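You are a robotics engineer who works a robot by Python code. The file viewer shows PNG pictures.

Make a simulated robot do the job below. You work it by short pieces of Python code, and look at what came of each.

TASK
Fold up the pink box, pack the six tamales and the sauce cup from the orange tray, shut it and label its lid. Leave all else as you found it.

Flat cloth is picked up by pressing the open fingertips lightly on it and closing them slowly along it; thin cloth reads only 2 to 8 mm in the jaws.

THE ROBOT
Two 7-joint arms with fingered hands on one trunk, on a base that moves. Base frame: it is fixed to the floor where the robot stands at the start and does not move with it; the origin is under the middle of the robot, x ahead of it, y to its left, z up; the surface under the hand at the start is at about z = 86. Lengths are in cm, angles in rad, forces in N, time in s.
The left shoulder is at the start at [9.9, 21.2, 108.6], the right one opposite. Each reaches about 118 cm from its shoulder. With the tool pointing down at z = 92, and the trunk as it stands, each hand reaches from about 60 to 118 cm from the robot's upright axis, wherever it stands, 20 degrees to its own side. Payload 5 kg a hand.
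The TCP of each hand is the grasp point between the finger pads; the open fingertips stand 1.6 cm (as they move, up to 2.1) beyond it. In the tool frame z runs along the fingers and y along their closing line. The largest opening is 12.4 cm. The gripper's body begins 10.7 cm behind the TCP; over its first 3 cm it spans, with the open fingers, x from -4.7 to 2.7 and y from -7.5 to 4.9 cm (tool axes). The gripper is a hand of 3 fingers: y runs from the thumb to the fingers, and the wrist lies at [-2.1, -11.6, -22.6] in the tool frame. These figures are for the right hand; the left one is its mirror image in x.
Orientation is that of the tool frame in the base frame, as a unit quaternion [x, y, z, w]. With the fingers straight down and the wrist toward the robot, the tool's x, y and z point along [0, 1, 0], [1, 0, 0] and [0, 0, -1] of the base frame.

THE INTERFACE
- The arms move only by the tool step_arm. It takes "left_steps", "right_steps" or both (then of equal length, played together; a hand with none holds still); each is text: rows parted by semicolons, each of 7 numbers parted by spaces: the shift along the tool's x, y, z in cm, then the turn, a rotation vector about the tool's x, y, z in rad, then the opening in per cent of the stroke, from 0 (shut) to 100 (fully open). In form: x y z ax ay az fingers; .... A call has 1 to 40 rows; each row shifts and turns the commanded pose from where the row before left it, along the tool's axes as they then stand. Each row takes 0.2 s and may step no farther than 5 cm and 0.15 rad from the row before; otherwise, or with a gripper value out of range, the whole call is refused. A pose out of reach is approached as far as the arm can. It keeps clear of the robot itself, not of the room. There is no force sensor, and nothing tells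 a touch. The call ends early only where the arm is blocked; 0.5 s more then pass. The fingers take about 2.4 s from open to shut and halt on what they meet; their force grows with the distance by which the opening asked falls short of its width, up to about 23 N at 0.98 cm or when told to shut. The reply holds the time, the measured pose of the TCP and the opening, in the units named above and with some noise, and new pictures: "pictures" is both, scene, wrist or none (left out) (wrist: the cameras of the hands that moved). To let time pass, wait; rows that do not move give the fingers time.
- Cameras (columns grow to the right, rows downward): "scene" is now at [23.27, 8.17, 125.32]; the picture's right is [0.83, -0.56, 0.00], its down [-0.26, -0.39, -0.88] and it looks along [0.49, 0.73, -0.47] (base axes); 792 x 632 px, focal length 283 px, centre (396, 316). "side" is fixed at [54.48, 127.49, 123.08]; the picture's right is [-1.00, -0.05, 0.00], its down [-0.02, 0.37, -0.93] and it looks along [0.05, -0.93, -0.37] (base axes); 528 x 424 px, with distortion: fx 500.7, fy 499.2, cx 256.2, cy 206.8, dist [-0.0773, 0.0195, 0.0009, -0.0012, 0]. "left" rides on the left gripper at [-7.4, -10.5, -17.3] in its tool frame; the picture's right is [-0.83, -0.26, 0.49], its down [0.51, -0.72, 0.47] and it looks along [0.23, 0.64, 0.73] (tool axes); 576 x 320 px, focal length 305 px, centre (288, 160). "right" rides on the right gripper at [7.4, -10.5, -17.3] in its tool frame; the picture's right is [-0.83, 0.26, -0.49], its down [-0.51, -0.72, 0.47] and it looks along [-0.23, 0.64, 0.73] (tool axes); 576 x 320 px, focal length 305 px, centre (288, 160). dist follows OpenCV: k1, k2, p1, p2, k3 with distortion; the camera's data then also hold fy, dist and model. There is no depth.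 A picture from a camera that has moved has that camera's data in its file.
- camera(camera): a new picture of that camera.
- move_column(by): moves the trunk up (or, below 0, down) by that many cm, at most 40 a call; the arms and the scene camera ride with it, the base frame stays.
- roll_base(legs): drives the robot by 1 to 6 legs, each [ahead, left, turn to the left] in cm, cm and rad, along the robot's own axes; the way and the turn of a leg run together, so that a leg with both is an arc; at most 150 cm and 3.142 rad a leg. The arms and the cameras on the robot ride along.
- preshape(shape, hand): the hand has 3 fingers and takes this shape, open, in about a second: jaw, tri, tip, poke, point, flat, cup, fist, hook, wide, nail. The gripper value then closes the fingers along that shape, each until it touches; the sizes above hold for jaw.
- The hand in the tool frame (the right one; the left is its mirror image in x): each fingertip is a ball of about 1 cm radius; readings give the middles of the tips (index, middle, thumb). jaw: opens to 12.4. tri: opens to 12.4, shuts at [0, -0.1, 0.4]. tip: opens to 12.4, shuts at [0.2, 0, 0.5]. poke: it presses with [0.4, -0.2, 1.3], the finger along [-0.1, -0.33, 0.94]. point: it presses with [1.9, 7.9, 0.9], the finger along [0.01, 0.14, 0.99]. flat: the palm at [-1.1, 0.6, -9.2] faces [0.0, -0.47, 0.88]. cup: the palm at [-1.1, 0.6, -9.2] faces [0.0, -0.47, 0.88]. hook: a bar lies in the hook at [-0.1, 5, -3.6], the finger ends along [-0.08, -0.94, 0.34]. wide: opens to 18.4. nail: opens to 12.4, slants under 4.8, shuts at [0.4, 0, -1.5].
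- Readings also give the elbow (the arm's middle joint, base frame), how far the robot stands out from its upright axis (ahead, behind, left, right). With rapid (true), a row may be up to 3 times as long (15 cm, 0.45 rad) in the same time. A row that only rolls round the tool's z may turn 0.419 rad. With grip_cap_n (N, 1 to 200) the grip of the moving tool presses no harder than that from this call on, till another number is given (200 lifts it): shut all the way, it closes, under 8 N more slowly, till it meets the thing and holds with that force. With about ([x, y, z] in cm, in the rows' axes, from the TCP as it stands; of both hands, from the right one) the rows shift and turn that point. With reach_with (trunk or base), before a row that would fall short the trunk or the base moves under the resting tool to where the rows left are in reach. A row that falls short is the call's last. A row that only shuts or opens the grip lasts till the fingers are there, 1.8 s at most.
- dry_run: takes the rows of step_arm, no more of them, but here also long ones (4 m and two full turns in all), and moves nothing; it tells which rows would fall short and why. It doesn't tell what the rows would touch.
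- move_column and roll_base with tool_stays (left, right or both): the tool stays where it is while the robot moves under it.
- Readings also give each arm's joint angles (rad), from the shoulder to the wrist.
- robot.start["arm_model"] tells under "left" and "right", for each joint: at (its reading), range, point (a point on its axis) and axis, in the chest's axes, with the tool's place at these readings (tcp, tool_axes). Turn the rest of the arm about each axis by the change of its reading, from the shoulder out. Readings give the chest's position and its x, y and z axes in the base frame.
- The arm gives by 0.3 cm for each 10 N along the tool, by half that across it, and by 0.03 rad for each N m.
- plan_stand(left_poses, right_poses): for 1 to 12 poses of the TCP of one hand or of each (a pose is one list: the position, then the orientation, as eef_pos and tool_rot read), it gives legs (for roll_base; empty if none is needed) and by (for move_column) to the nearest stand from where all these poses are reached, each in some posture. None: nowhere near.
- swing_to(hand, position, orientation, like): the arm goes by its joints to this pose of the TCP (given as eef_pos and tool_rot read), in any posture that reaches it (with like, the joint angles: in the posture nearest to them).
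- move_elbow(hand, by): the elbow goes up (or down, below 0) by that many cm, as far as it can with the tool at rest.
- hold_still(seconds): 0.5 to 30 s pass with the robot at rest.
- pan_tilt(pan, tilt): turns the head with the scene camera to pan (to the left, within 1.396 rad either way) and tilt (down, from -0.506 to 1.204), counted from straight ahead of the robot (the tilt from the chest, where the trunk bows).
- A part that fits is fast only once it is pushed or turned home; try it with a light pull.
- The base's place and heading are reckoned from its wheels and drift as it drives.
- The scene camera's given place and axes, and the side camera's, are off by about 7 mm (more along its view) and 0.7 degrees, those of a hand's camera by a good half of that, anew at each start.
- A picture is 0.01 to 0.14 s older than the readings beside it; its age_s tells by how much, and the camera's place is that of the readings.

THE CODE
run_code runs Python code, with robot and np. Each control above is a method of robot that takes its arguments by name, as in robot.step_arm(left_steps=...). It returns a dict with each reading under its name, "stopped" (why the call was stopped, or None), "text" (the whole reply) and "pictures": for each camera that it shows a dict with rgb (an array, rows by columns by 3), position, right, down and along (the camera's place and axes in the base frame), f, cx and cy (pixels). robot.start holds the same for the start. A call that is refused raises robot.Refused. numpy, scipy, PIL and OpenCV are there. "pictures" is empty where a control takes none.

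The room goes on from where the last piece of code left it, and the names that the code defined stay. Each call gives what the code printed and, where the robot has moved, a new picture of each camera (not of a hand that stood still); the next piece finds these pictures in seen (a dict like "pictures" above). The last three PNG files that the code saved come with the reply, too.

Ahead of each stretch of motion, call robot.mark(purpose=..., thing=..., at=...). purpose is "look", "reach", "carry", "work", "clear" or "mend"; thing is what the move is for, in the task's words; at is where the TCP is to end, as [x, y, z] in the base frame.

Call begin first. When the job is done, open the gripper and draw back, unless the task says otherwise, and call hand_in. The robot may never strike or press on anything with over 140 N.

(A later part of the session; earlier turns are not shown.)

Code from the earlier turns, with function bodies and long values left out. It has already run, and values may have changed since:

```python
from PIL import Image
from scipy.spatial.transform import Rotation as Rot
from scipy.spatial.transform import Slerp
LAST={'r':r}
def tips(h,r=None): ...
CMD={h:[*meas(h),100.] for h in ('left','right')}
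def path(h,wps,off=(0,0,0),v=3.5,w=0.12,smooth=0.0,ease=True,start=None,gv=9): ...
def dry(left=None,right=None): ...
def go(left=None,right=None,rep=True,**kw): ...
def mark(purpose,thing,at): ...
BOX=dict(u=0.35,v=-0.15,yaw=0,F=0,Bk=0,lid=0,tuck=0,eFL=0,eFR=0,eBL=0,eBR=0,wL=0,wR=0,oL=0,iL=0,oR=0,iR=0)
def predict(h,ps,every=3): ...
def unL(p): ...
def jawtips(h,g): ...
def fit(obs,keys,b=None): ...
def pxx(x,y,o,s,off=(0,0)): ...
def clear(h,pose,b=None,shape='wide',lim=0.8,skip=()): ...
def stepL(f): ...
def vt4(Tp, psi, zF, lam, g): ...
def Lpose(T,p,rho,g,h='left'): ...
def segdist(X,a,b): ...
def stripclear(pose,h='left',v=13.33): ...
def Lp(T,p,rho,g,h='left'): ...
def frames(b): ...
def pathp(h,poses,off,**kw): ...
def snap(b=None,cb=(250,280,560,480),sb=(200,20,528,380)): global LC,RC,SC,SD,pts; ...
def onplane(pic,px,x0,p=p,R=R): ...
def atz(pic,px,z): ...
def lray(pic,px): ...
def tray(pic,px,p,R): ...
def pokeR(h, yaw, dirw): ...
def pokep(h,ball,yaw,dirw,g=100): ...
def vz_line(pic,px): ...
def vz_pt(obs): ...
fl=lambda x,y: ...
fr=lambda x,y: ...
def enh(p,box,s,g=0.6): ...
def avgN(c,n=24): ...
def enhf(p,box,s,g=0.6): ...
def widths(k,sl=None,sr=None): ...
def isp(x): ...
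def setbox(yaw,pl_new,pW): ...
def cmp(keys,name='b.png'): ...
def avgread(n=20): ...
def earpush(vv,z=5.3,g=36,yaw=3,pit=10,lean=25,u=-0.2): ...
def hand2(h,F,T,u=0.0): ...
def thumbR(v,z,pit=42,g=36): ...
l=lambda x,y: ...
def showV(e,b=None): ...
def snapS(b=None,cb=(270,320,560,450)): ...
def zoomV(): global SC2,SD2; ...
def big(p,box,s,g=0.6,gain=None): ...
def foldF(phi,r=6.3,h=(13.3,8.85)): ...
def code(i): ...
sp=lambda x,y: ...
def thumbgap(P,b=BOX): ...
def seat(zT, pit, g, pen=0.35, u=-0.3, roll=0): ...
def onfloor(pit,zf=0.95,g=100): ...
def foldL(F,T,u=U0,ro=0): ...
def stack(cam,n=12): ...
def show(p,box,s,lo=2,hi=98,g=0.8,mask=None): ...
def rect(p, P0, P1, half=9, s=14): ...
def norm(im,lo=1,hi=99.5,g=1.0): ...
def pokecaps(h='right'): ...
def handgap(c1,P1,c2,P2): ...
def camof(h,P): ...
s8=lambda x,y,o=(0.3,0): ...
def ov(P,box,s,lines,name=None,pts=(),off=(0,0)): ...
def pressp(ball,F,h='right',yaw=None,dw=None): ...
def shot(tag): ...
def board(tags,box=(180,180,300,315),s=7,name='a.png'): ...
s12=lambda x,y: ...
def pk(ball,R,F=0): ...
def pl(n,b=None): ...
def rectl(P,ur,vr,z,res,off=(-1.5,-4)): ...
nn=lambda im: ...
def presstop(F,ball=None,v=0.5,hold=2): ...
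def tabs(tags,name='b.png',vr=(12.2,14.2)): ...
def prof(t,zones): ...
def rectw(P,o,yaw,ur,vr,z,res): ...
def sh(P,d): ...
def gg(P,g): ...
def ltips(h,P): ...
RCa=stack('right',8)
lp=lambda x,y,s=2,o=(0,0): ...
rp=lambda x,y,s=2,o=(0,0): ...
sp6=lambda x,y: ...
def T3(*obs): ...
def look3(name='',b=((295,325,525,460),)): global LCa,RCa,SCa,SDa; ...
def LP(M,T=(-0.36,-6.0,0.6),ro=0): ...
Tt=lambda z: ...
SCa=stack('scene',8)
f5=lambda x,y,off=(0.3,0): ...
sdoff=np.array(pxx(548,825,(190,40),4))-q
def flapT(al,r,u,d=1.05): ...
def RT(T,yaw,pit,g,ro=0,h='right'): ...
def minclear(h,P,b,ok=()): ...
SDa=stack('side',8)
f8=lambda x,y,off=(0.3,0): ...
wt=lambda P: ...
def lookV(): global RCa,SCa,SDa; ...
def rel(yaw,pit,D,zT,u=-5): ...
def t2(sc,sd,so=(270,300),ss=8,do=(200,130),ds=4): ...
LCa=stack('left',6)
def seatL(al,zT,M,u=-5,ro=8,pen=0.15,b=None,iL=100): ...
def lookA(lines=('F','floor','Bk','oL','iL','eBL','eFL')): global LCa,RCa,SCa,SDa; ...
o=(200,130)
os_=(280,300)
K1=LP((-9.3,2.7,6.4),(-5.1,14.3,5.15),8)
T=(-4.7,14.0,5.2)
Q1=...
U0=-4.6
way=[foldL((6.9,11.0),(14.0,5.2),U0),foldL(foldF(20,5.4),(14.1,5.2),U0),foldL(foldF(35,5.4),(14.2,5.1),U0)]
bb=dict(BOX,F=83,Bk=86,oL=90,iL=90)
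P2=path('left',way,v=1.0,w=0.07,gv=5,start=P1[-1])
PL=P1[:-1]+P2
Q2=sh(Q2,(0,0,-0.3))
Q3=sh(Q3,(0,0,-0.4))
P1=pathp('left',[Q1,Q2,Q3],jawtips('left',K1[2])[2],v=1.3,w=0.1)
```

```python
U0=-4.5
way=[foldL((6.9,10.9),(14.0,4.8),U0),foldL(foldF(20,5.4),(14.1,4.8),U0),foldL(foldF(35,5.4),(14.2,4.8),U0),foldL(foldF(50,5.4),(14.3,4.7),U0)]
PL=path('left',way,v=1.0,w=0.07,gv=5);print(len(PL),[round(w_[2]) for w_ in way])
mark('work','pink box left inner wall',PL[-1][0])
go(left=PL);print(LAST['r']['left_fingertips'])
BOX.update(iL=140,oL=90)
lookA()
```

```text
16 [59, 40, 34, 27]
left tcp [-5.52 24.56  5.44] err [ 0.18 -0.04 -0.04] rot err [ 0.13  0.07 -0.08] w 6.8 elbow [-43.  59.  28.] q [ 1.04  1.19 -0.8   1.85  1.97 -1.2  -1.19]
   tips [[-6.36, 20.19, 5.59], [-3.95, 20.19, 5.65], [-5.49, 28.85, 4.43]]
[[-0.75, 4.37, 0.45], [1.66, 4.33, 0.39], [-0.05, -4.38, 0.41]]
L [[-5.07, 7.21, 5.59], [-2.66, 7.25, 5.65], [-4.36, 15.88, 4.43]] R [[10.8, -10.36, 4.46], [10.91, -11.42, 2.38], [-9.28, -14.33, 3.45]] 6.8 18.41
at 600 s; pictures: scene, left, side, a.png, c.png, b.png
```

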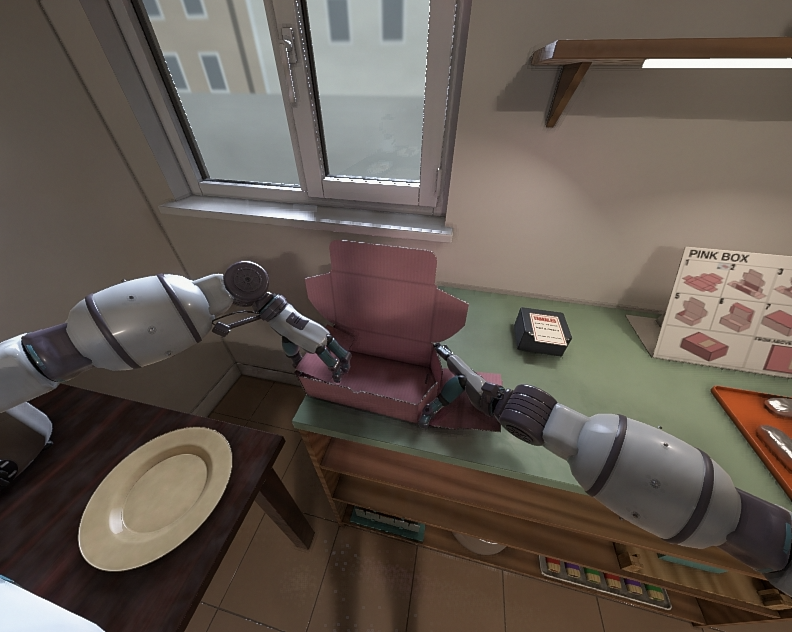

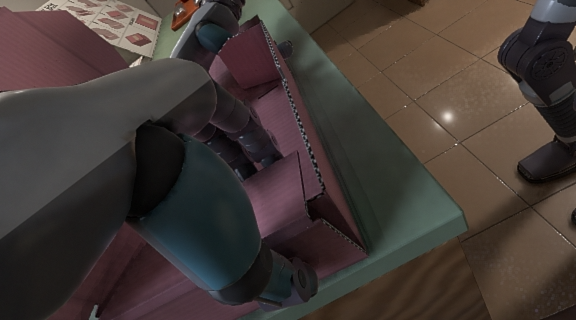

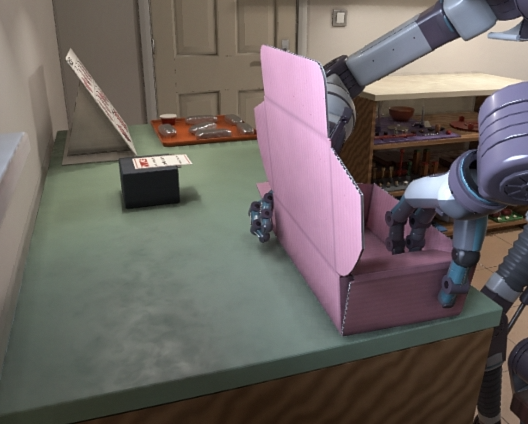

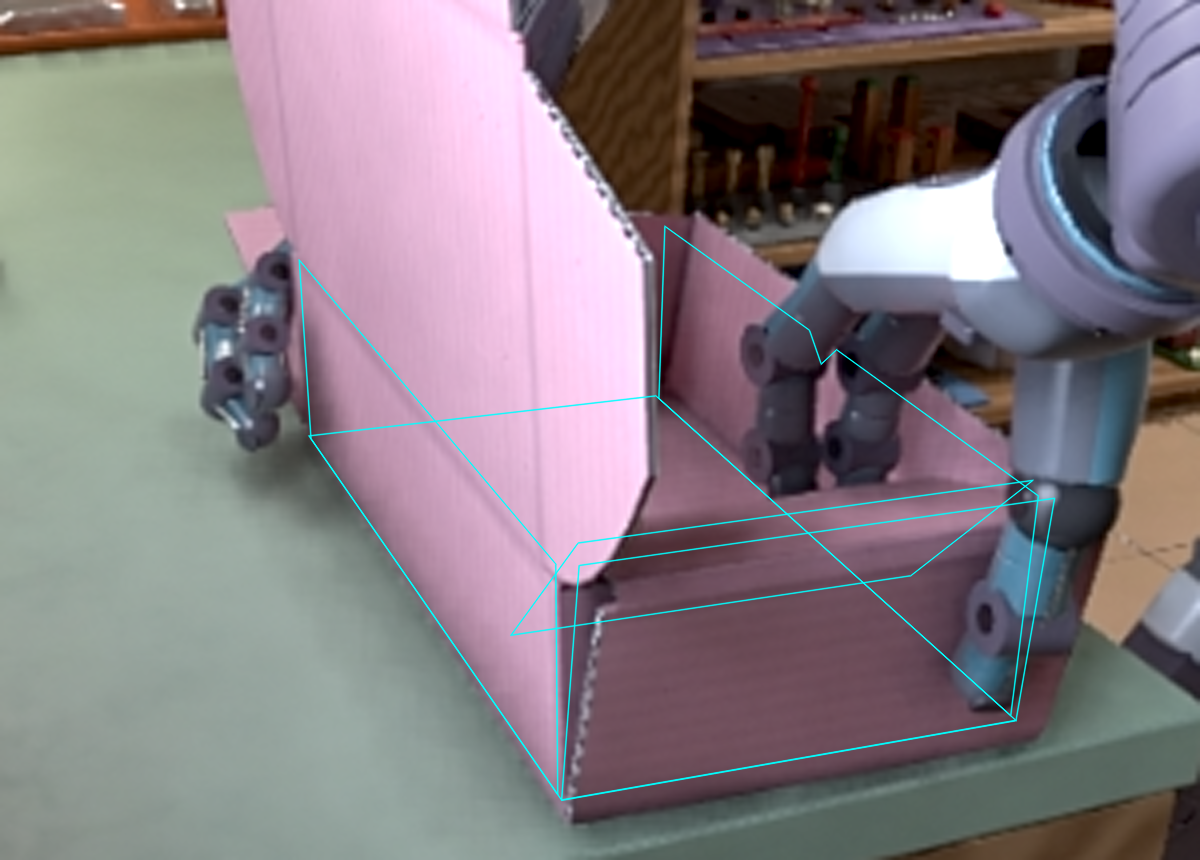

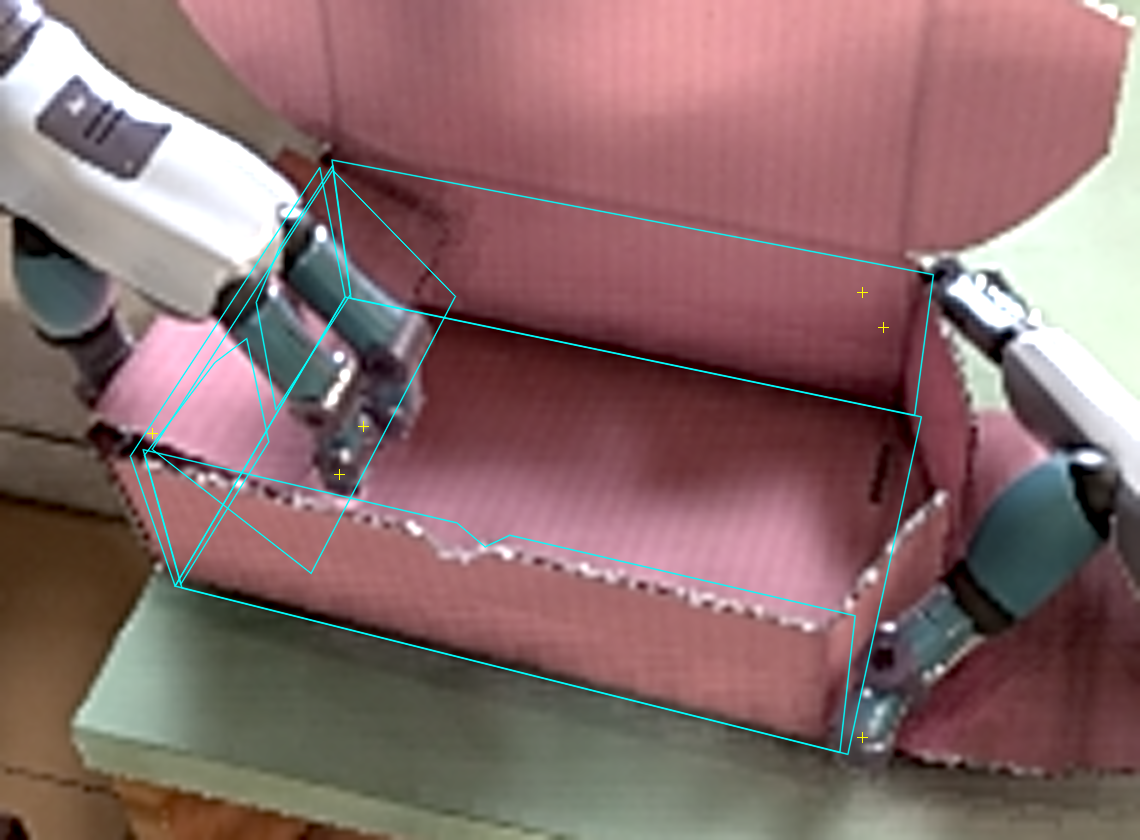

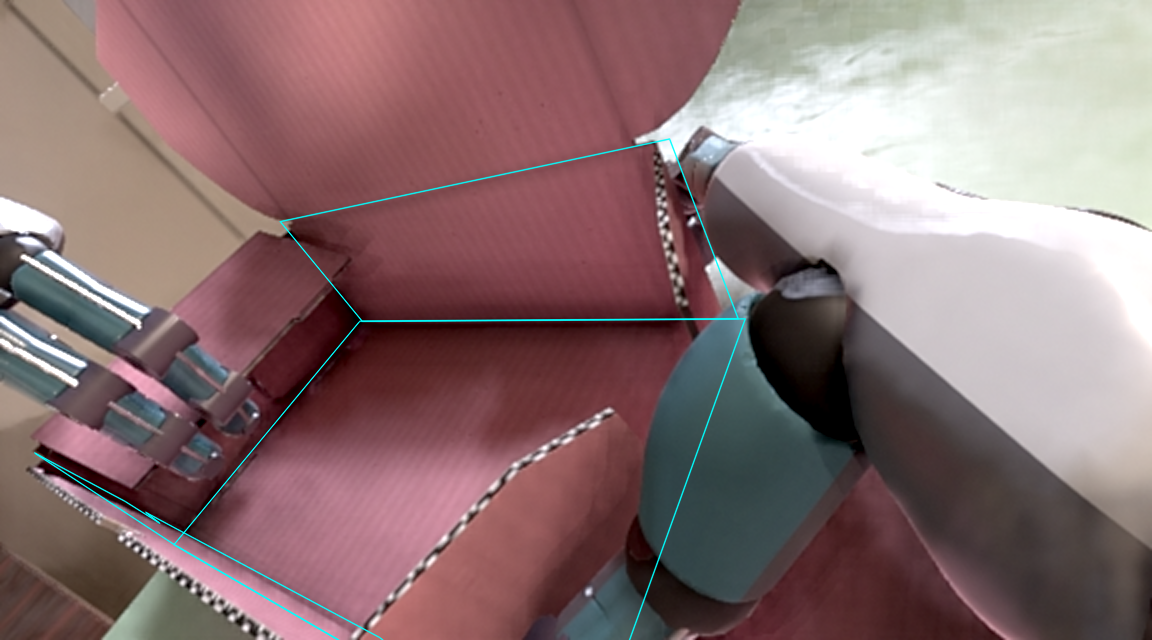

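```python
obs=[(SDa,('Bk',(8.3,13.45)),pxx(560,585,o,4,sdoff)),(SDa,('floor',(8.2,13.75)),pxx(570,818,o,4,sdoff)),(SDa,('floor',(-8.2,13.75)),pxx(1040,738,o,4,sdoff)),(SDa,('oL',(8.2,8.3)),pxx(602,610,o,4,sdoff)),
(SDa,('F',(-8.3,-13.45)),pxx(697,213,o,4,sdoff)),(SCa,('iL',(7.6,8.15)),pxx(450,215,os_,6,(0.3,0))),(SCa,('F',(-7.3,0)),pxx(452,560,os_,6,(0.3,0))),
(SCa,('floor',(8.2,-13.45)),pxx(900,402,os_,6,(0.3,0))),(SCa,('F',(-8.3,-13.45)),pxx(828,628,os_,6,(0.3,0))),(SCa,('Bk',(8.3,-13.45)),pxx(915,258,os_,6,(0.3,0)))]
r_=fit(obs,['u','v','yaw','F','Bk','oL','iL','roll','z'])
BOX.update({k:r_[k] for k in ('u','v','yaw','F','Bk','oL','iL')})
print([unL(t).round(2) for t in tips('left')],[unL(t).round(2) for t in tips('right')])
Image.fromarray(show(LCa,(180,20,440,320),4,hi=99)).save('a.png')
Image.fromarray(show(RCa,(0,90,200,320),5,hi=99)).save('b.png')
```

```text
{'u': -1.6, 'v': 13.6, 'yaw': -1.4, 'F': 86.7, 'Bk': 83.8, 'oL': 82.1, 'iL': 105.8, 'roll': -1.9, 'z': 0.2} res 2.7
[array([-4.95,  6.51,  5.59]), array([-2.54,  6.57,  5.65]), array([-4.29, 15.19,  4.43])] [array([ 11.  , -10.98,   4.46]), array([ 11.12, -12.04,   2.38]), array([ -9.06, -15.04,   3.45])]
at 600 s; pictures: a.png, b.png
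```

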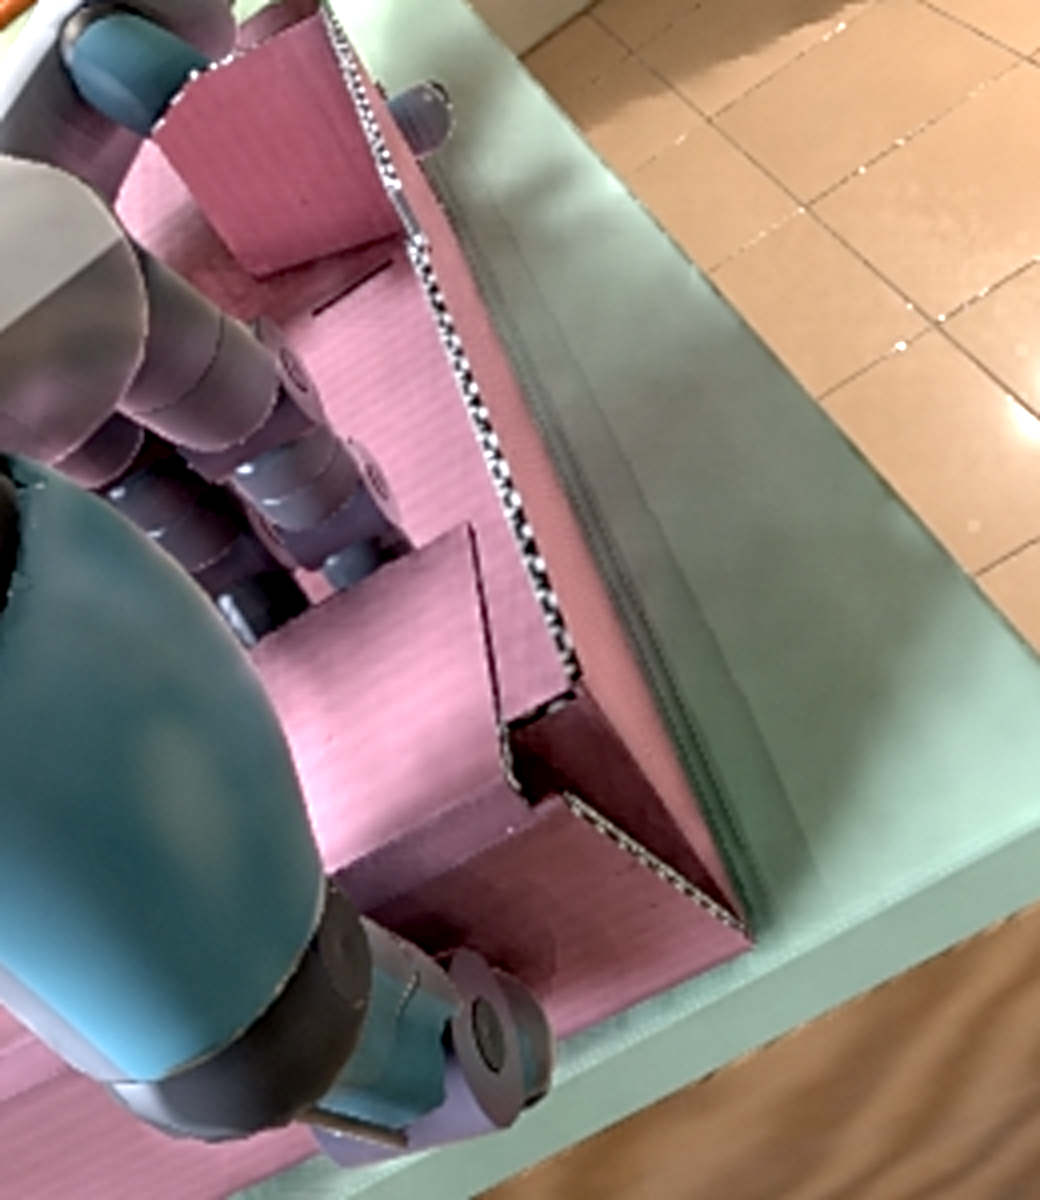

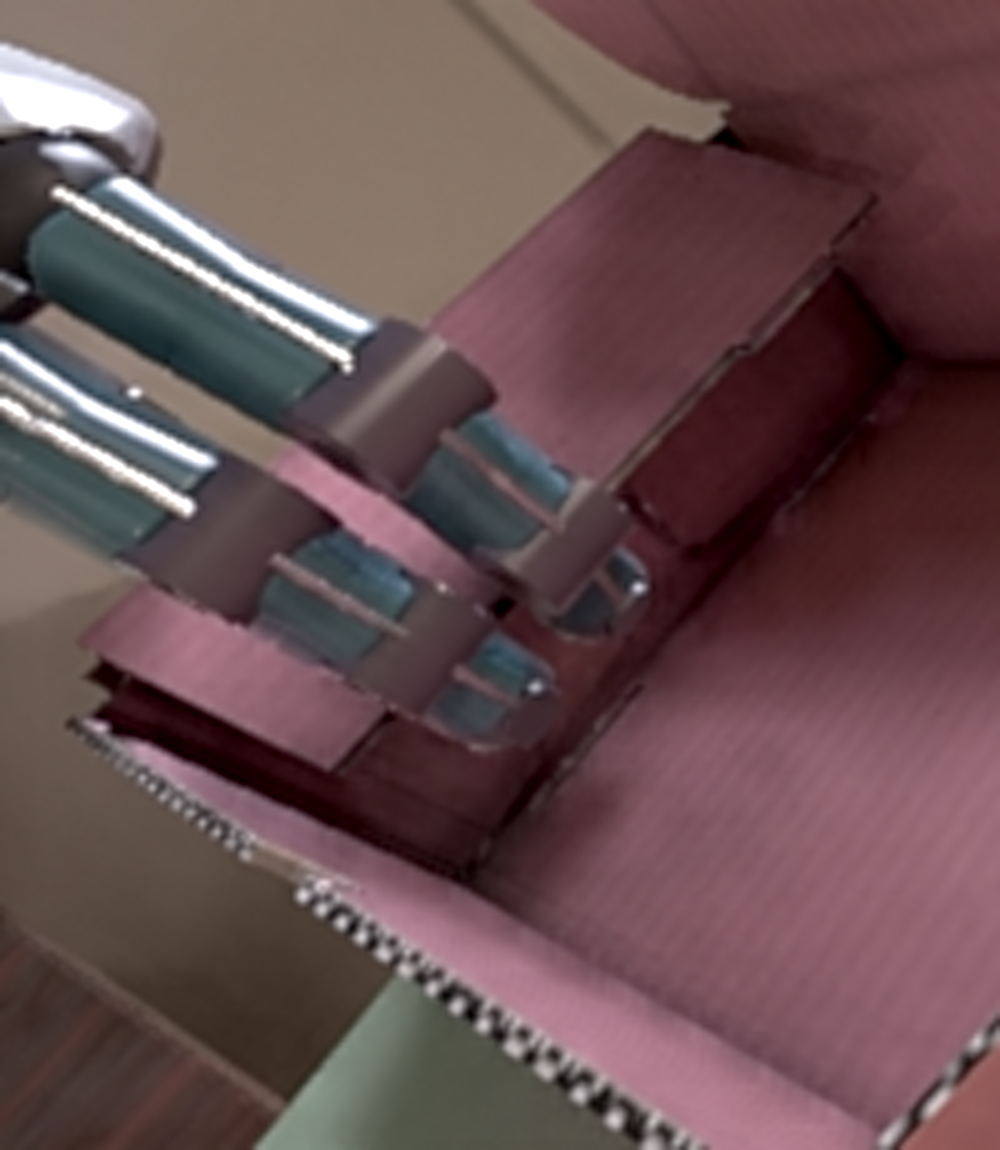

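```python
M1=LP((-2.2,2.6,4.6),(-4.5,14.7,4.5),0)
M2,b2=seatL(87,4.7,(-0.5,3.0,1.15),u=-4.4,ro=0,pen=0.8)
M3,b3=seatL(88,6.8,(-0.5,3.0,1.15),u=-1.4,ro=0,pen=0.8)
M4,b4=seatL(89,6.7,(0.2,1.8,6.5),u=-1.3,ro=0,pen=0.7)
bb=dict(BOX,F=87,Bk=85,oL=88,iL=92)
for w_ in (M1,M2,M3,M4): print(round(w_[2],1),ltips('left',w_),clear('left',w_,bb,shape='jaw',lim=0.6))
PL=path('left',[M1,M2,M3,M4],v=1.0,w=0.08);dry(left=PL);predict('left',PL,3)
```

```text
82.3 [[-4.6, 2.5, 4.6], [-2.2, 2.6, 4.6], [-4.5, 14.7, 4.5]] {'th0-eFL': 0.49, 'th0-oL': -0.04, 'th0-sL': -0.44, 'th0-iL': -0.4, 'th1-eFL': -0.23, 'th1-oL': -0.84, 'th1-sL': -0.82, 'th1-iL': -0.18, 'th2-eFL': 0.08, 'th2-oL': -0.44}
100 [[-3.1, 3.5, 1.4], [-0.7, 3.8, 1.4], [-4.4, 17.4, 4.7]] {'f0-floor': 0.06, 'f0-table': 0.35, 'f1-floor': 0.06, 'f1-table': 0.35, 'th0-eFL': 0.32, 'th0-oL': -0.31, 'th0-sL': -0.49, 'th0-iL': -0.37, 'th1-oL': -0.1, 'th1-sL': -0.12, 'th1-iL': 0.13}
97.7 [[-2.9, 3.1, 1.2], [-0.5, 3.0, 1.2], [-1.4, 16.0, 6.8]] {'f0-floor': -0.14, 'f0-table': 0.15, 'f1-floor': -0.14, 'f1-table': 0.15, 'th0-iL': 0.4, 'th1-eFL': 0.53, 'th1-oL': -0.58, 'th1-sL': -0.61, 'th1-iL': -0.54, 'th2-oL': -0.32, 'th2-sL': -0.31, 'th2-iL': 0.4}
88.2 [[-2.2, 1.8, 6.5], [0.2, 1.8, 6.5], [-1.3, 14.8, 6.7]] {'th1-eFL': 0.58, 'th1-oL': -0.61, 'th1-sL': -0.65, 'th1-iL': -0.2, 'th2-eFL': 0.11, 'th2-oL': -0.58, 'th2-sL': -0.54, 'th2-iL': 0.11}
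left 20 every row is in reach
left fingertips at the last pose, as now bent (base frame): [[40.4, 63.3, 92.5], [42.6, 64.1, 92.6], [38.5, 72.0, 92.7]]
0 [-5.7 24.5  5.5] [ 1.05  1.19 -0.8   1.87  1.96 -1.19 -1.18] e 0.00 m 0.65 bulb,elb,wr [-15.  46.  27.] [-43.  59.  28.] [-3. 39. 26.]
3 [-5.6 23.4  5.2] [ 1.07  1.18 -0.82  1.9   1.88 -1.18 -1.09] e 0.00 m 0.62 bulb,elb,wr [-15.  45.  27.] [-42.  59.  28.] [-4. 37. 27.]
6 [-5.5 22.3  5. ] [ 1.1   1.16 -0.85  1.93  1.79 -1.18 -0.99] e 0.00 m 0.58 bulb,elb,wr [-15.  43.  27.] [-41.  58.  28.] [-4. 34. 27.]
9 [-4.8 23.7  3.7] [ 1.17  1.12 -0.91  1.95  1.56 -1.28 -0.78] e 0.00 m 0.56 bulb,elb,wr [-14.  40.  27.] [-39.  58.  27.] [-3. 31. 28.]
12 [-3.5 23.2  4.1] [ 1.26  1.03 -0.98  1.94  1.45 -1.45 -0.8 ] e 0.00 m 0.56 bulb,elb,wr [-11.  36.  28.] [-35.  55.  27.] [-1. 26. 29.]
15 [-2.9 22.5  5.4] [ 1.25  1.04 -0.94  1.91  1.56 -1.42 -0.89] e 0.00 m 0.59 bulb,elb,wr [-11.  38.  29.] [-35.  55.  27.] [-1. 28. 30.]
18 [-2.7 21.9  6.9] [ 1.19  1.08 -0.86  1.87  1.75 -1.31 -0.99] e 0.00 m 0.64 bulb,elb,wr [-11.  41.  28.] [-37.  57.  27.] [-0. 33. 30.]
19 [-2.7 21.8  7. ] [ 1.18  1.08 -0.85  1.86  1.78 -1.3  -1.01] e 0.00 m 0.65 bulb,elb,wr [-11.  41.  28.] [-38.  57.  27.] [-0. 33. 30.]
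at 600 s; pictures: scene, side
```

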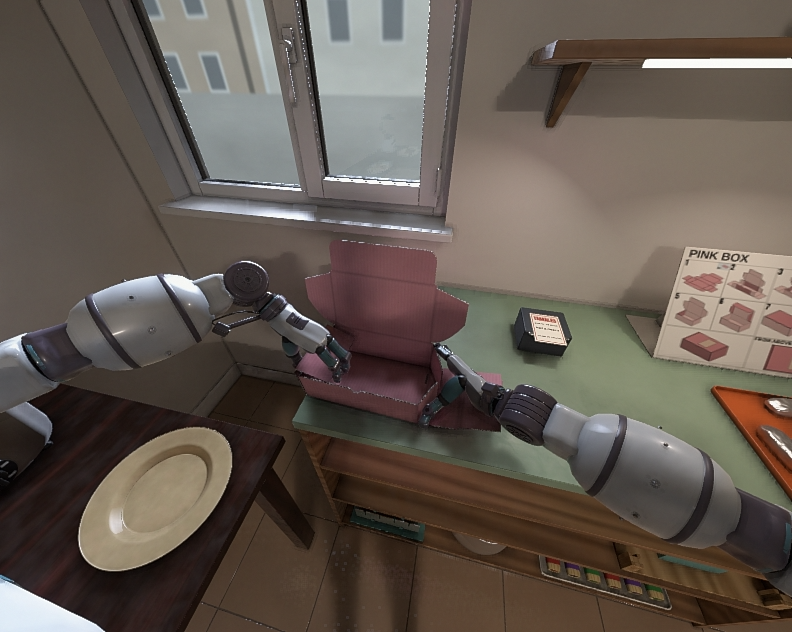

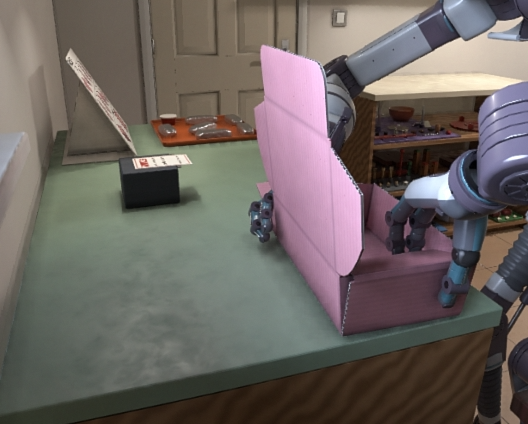

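```python
def seatG(al,zT,pit,g,u,yaw=-90,pen=0.7,b=None,iL=92):
    b=dict(b or BOX,oL=al,iL=iL);v=24.
    for _ in range(40):
        P=RT((u,v,zT),yaw,pit,g,h='left');c=clear('left',P,b,shape='jaw',lim=9)
        d=min([x for k,x in c.items() if k.startswith('th') and k[-2:] in('oL','sL','iL')]+[5.])-0.15+pen
        if abs(d)<0.02: break
        v-=0.8*d
    return P
M1=seatG(85,4.5,0,90,-4.5,-89);M2=seatG(87,4.6,-14.0,100,-4.4,-83,pen=0.8);M3=seatG(88,6.8,-23.2,100,-1.5,-94.5,pen=0.8)
for w_ in (M1,M2,M3): print(round(w_[2],1),ltips('left',w_),clear('left',w_,bb,shape='jaw',lim=0.3))
p0,R0,g0=CMD['left'];sl=Slerp([0,1],Rot.from_matrix([R0,M1[1]]))
ps=[[p0+(M1[0]-p0)*t,sl(t).as_matrix(),90] for t in (0.12,0.3,0.5,0.7,0.88,1.0)]
mark('mend','pink box left side wall',M1[0])
go(left=ps);print(LAST['r']['left_fingertips'])
BOX.update(oL=85,iL=95)
lookA()
```

```text
90 [[-5.1, 2.9, 4.4], [-2.7, 2.9, 4.4], [-4.5, 16.1, 4.5]] {'th0-oL': -0.03, 'th0-sL': -0.19, 'th0-iL': -0.09, 'th1-oL': -0.1, 'th1-sL': -0.09}
100 [[-3.5, 3.7, 1.0], [-1.2, 3.9, 1.0], [-4.4, 17.6, 4.6]] {'f0-floor': -0.27, 'f0-table': 0.02, 'f1-floor': -0.27, 'f1-table': 0.02, 'th0-eFL': 0.24, 'th0-oL': -0.42, 'th0-sL': -0.54, 'th0-iL': -0.41, 'th1-oL': -0.1, 'th1-sL': -0.12, 'th1-iL': 0.15}
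100 [[-3.4, 2.9, 1.0], [-1.0, 2.8, 1.0], [-1.5, 16.0, 6.8]] {'f0-floor': -0.25, 'f0-table': 0.04, 'f1-floor': -0.25, 'f1-table': 0.04, 'th1-oL': -0.61, 'th1-sL': -0.64, 'th1-iL': -0.58, 'th2-oL': -0.34, 'th2-sL': -0.32}
left tcp [-5.55 23.01  5.02] err [ 0.17 -0.08  0.12] rot err [ 0.04  0.23 -0.01] w 11.09 elbow [-41.  58.  28.] q [ 1.11  1.16 -0.85  1.92  1.79 -1.23 -1.03]
   tips [[-6.42, 16.48, 4.54], [-4.1, 16.52, 4.66], [-5.57, 30.51, 4.95]]
[[-0.83, 6.53, 0.48], [1.49, 6.48, 0.35], [-0.07, -7.5, 0.08]]
L [[-4.93, 2.81, 4.54], [-2.61, 2.9, 4.66], [-4.41, 16.85, 4.95]] R [[10.87, -10.84, 4.47], [11.12, -12.06, 2.38], [-9.06, -15.07, 3.45]] 11.09 18.42
at 602 s; pictures: scene, left, side, a.png, c.png, b.png
```

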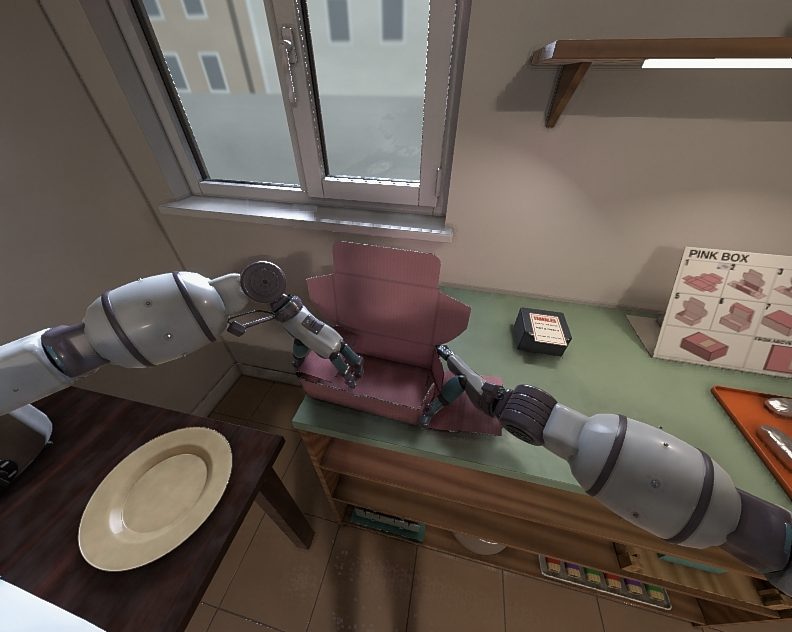

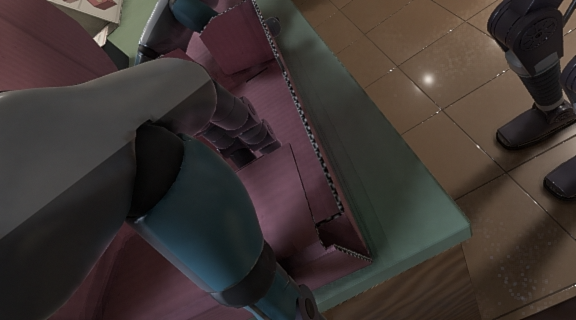

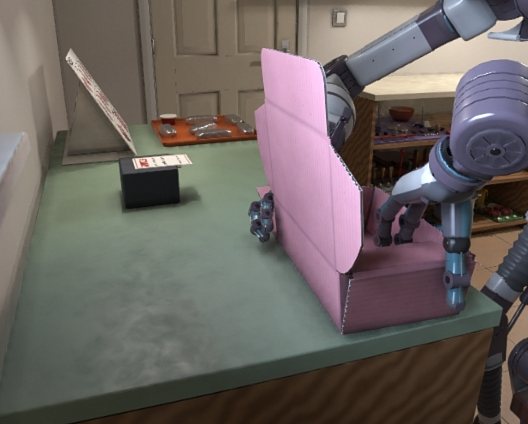

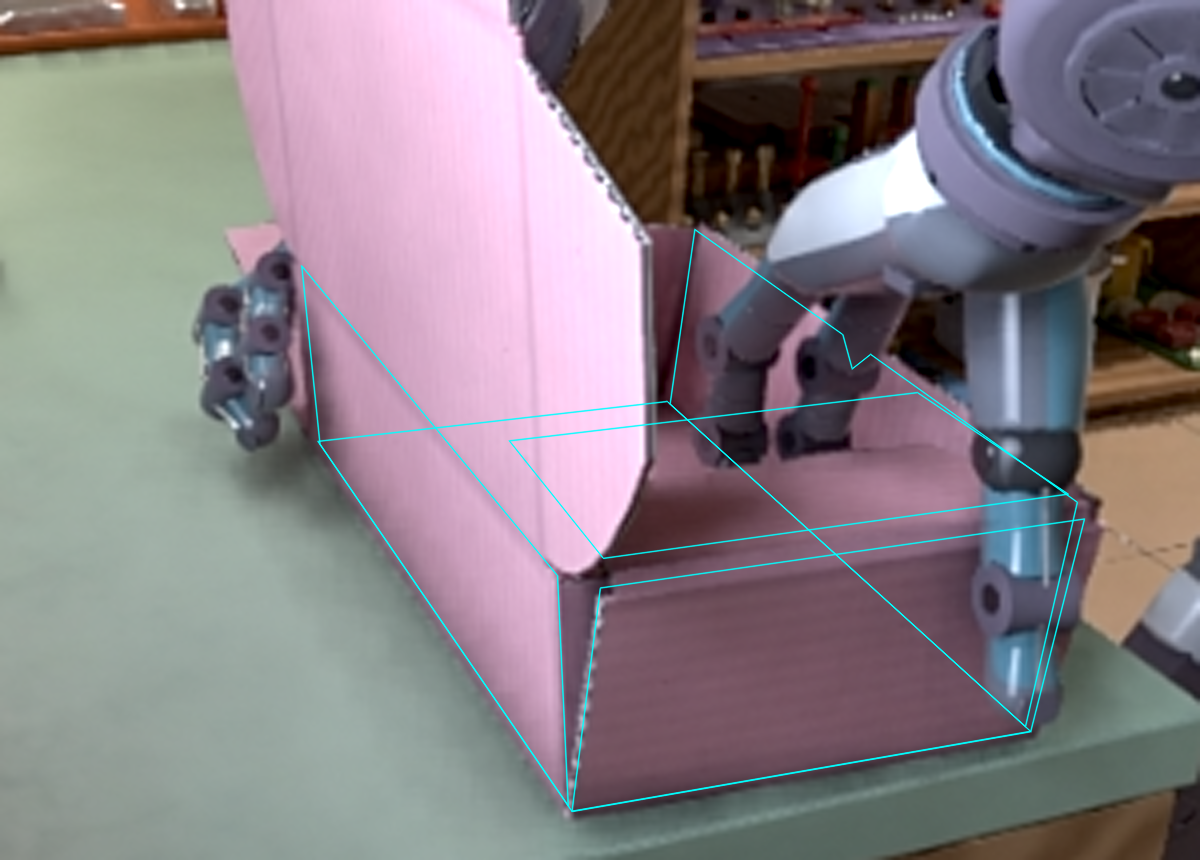

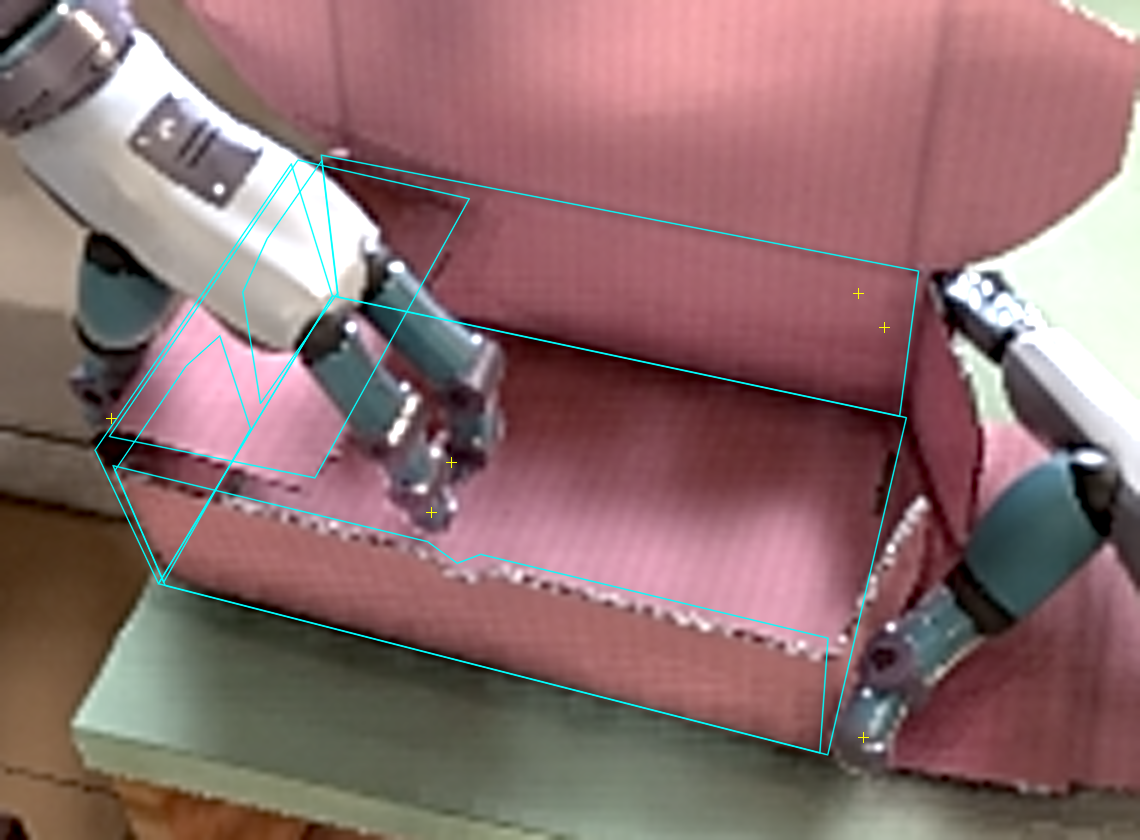

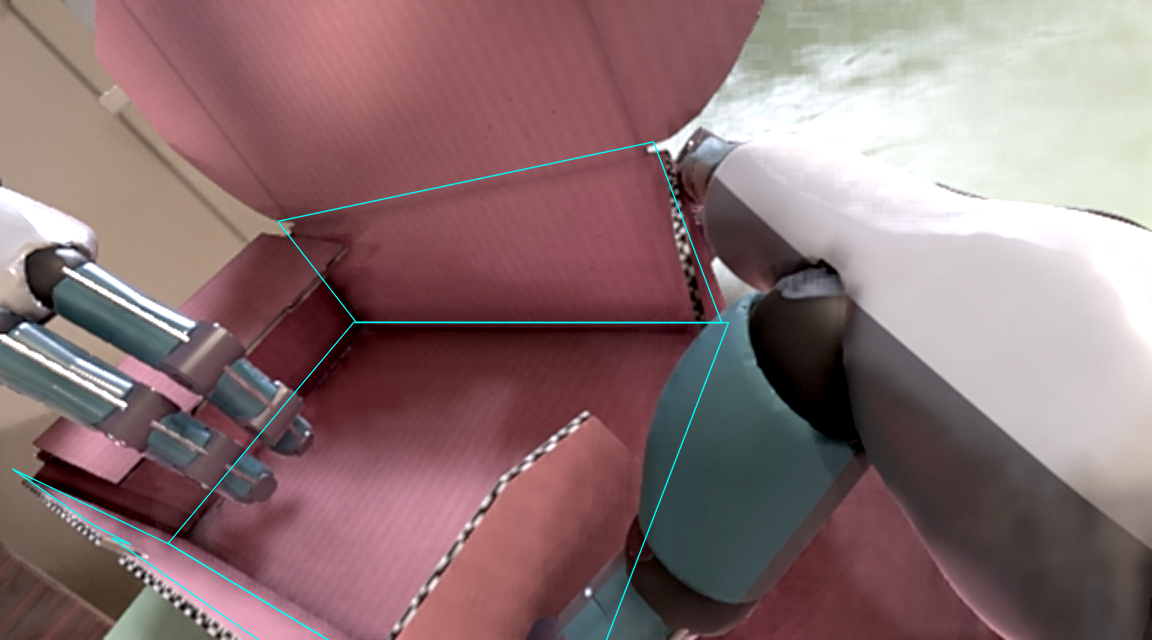

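```python
BOX.update(v=13.0,u=-1.5,yaw=-1.6,F=84,Bk=84,oL=81,iL=100)
M2=seatG(87,4.6,-13.6,100,-4.4,-84,pen=0.95);M3=seatG(88,6.8,-22.9,100,-1.5,-95.5,pen=0.85)
for w_ in (M2,M3): print(round(w_[2],1),ltips('left',w_),clear('left',w_,bb,shape='jaw',lim=0.0))
ps=path('left',[M2],v=1.0,w=0.07)
mark('mend','pink box left side wall',M2[0])
go(left=ps);print(LAST['r']['left_fingertips'])
BOX.update(oL=87,iL=95)
lookA()
```

```text
100 [[-3.8, 3.4, 1.1], [-1.4, 3.6, 1.1], [-4.4, 17.4, 4.6]] {'f0-floor': -0.17, 'f1-floor': -0.17, 'th0-eFL': -0.07, 'th0-oL': -0.53, 'th0-sL': -1.06, 'th0-iL': -1.01, 'th1-oL': -0.71, 'th1-sL': -0.74, 'th1-iL': -0.51}
100 [[-3.6, 2.9, 1.1], [-1.2, 2.6, 1.1], [-1.5, 16.0, 6.8]] {'f0-floor': -0.19, 'f1-floor': -0.19, 'th1-oL': -1.01, 'th1-sL': -1.1, 'th1-iL': -1.01, 'th2-oL': -0.87, 'th2-sL': -0.9, 'th2-iL': -0.2}
left tcp [-4.74 23.31  3.48] err [ 0.12 -0.05  0.2 ] rot err [-0.69 -0.02  0.05] w 11.21 elbow [-38.  57.  27.] q [ 1.18  1.1  -0.92  1.95  1.53 -1.32 -0.79]
   tips [[-5.2, 16.9, 1.47], [-2.77, 16.61, 1.5], [-5.35, 30.0, 4.83]]
[[-0.95, 6.65, 0.54], [1.45, 7.11, 0.4], [-0.09, -6.85, 0.18]]
L [[-3.81, 3.79, 1.47], [-1.37, 3.57, 1.5], [-4.33, 16.89, 4.83]] R [[10.91, -10.36, 4.35], [11.05, -11.44, 2.41], [-9.02, -14.56, 3.34]] 11.21 18.29
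at 605 s; pictures: scene, left, side, a.png, c.png, b.png
```

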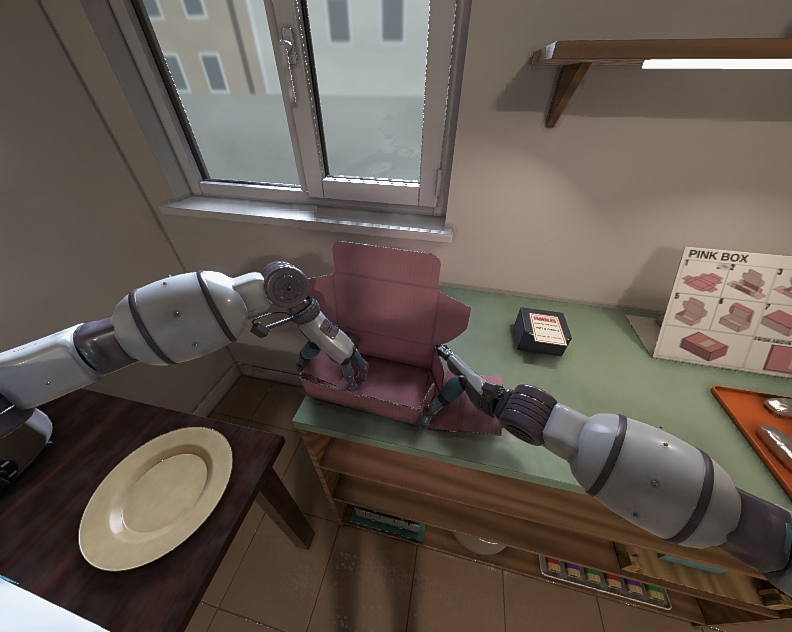

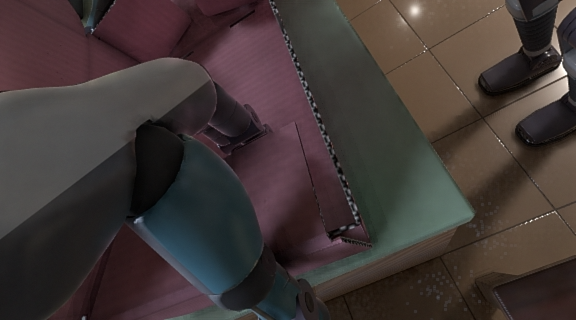

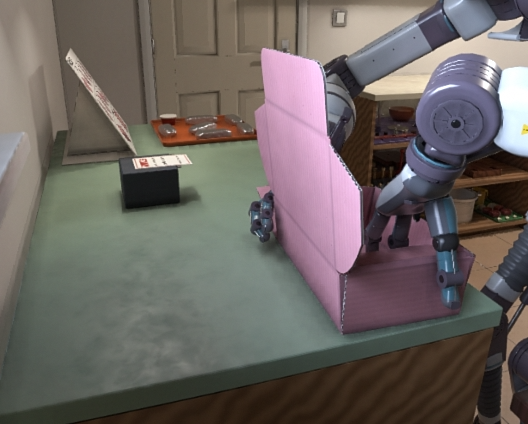

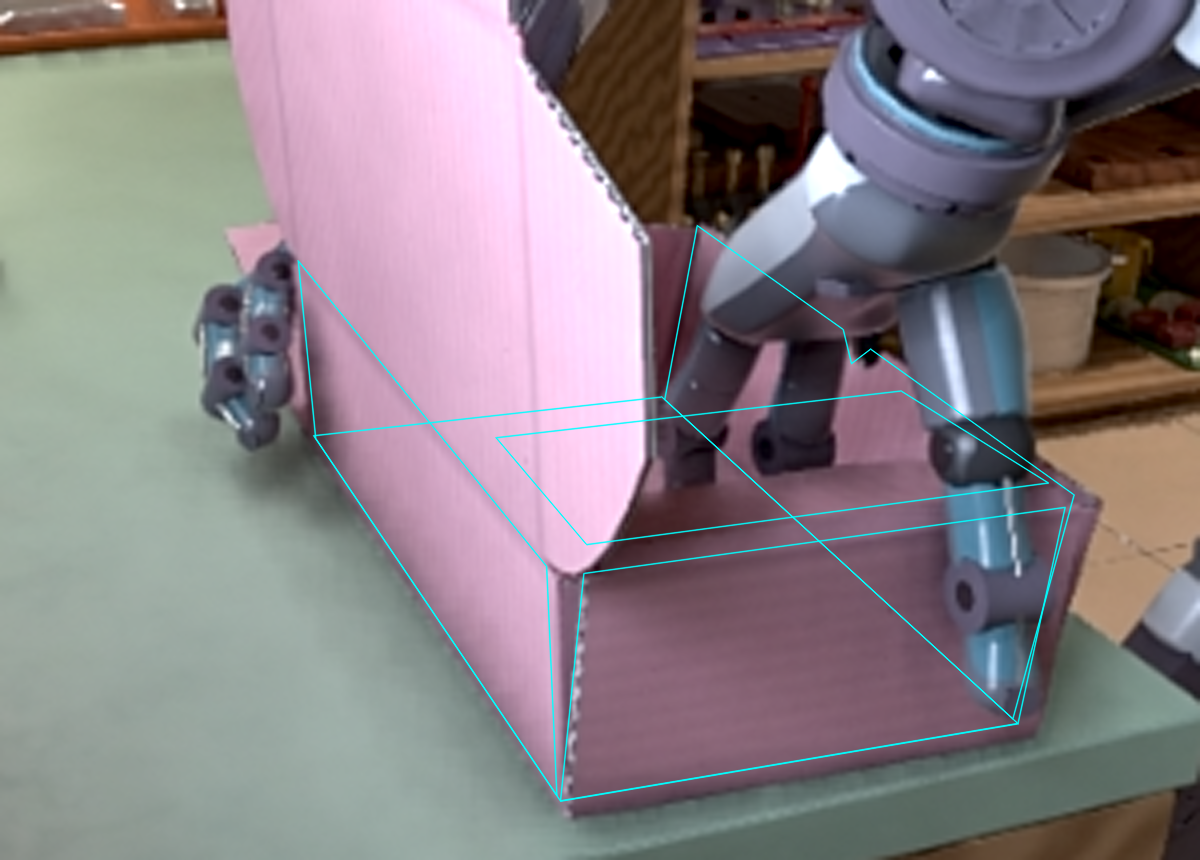

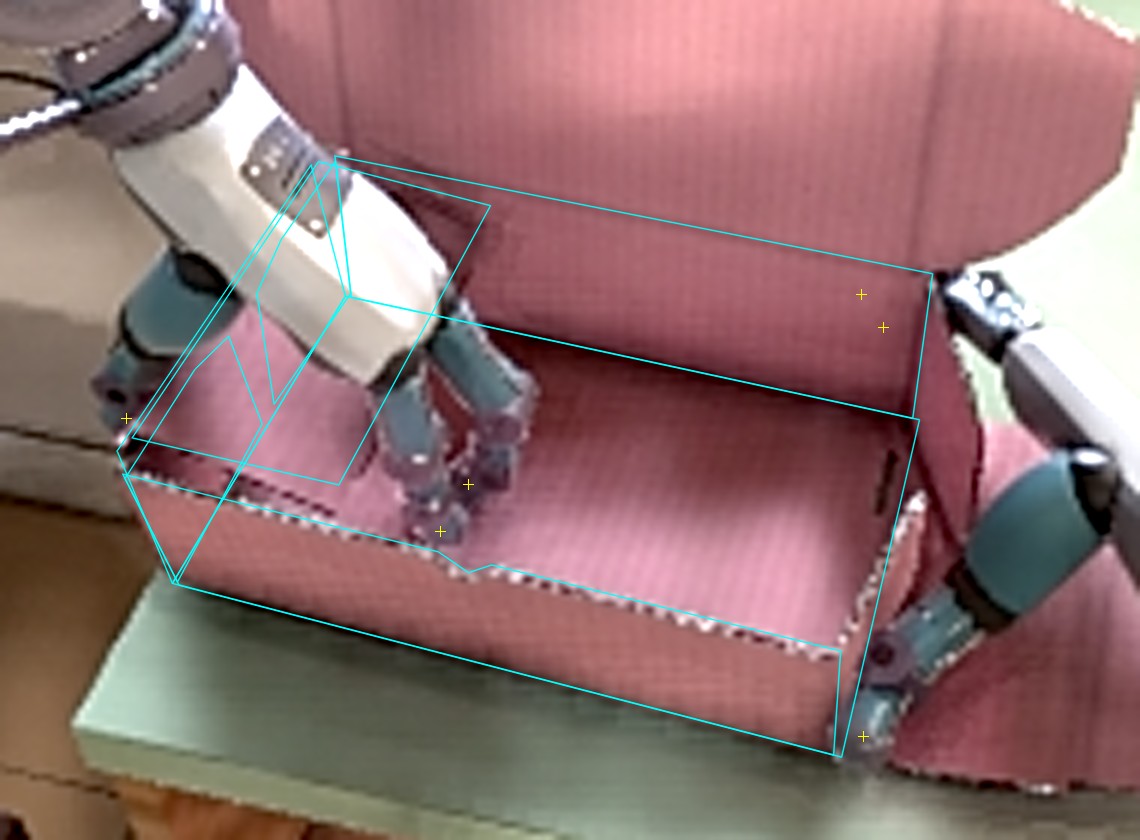

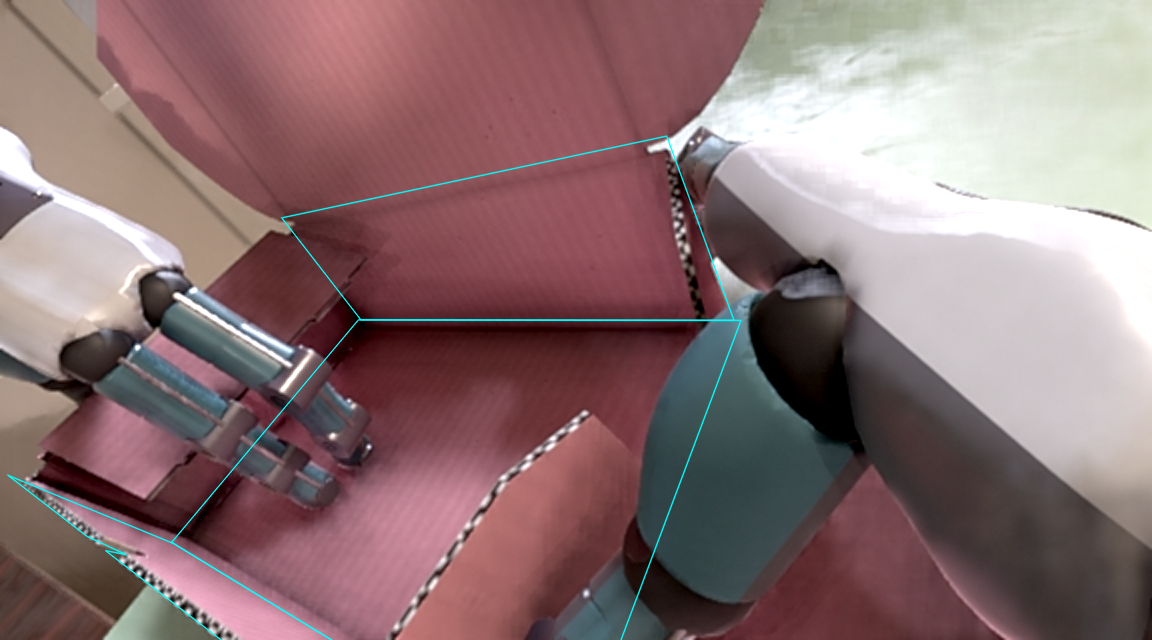

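```python
BOX.update(v=13.25,u=-1.65,yaw=-1.3)
Mid=unL(CMD['left'][0]+CMD['left'][1]@jawtips('left',100)[1]);print(Mid)
M3=seatG(88,6.8,-22.9,100,-1.5,-95.5,pen=0.55);print(ltips('left',M3))
M3=sh(M3,(0,0.15,0))
ps=path('left',[M3],v=0.8,w=0.05)
mark('mend','pink box left side wall',M3[0])
go(left=ps);print(LAST['r']['left_fingertips'])
lookA()
```

```text
[-1.22  3.39  1.12]
[[-3.6, 3.3, 1.1], [-1.2, 3.0, 1.1], [-1.5, 16.4, 6.8]]
left tcp [-3.53 22.97  4.58] err [ 0.06 -0.02  0.23] rot err [-0.58  0.22  0.22] w 11.38 elbow [-34.  54.  27.] q [ 1.28  1.01 -0.98  1.94  1.44 -1.51 -0.87]
   tips [[-5.16, 17.17, 1.56], [-2.7, 16.36, 1.42], [-2.87, 29.28, 6.88]]
[[-0.95, 6.65, 0.54], [1.59, 7.19, 0.46], [-0.07, -6.74, 0.28]]
L [[-3.6, 3.84, 1.56], [-1.12, 3.08, 1.42], [-1.58, 16.0, 6.88]] R [[10.81, -10.6, 4.42], [11.13, -11.78, 2.32], [-9.08, -14.9, 3.45]] 11.38 18.39
at 607 s; pictures: scene, left, side, a.png, c.png, b.png
```

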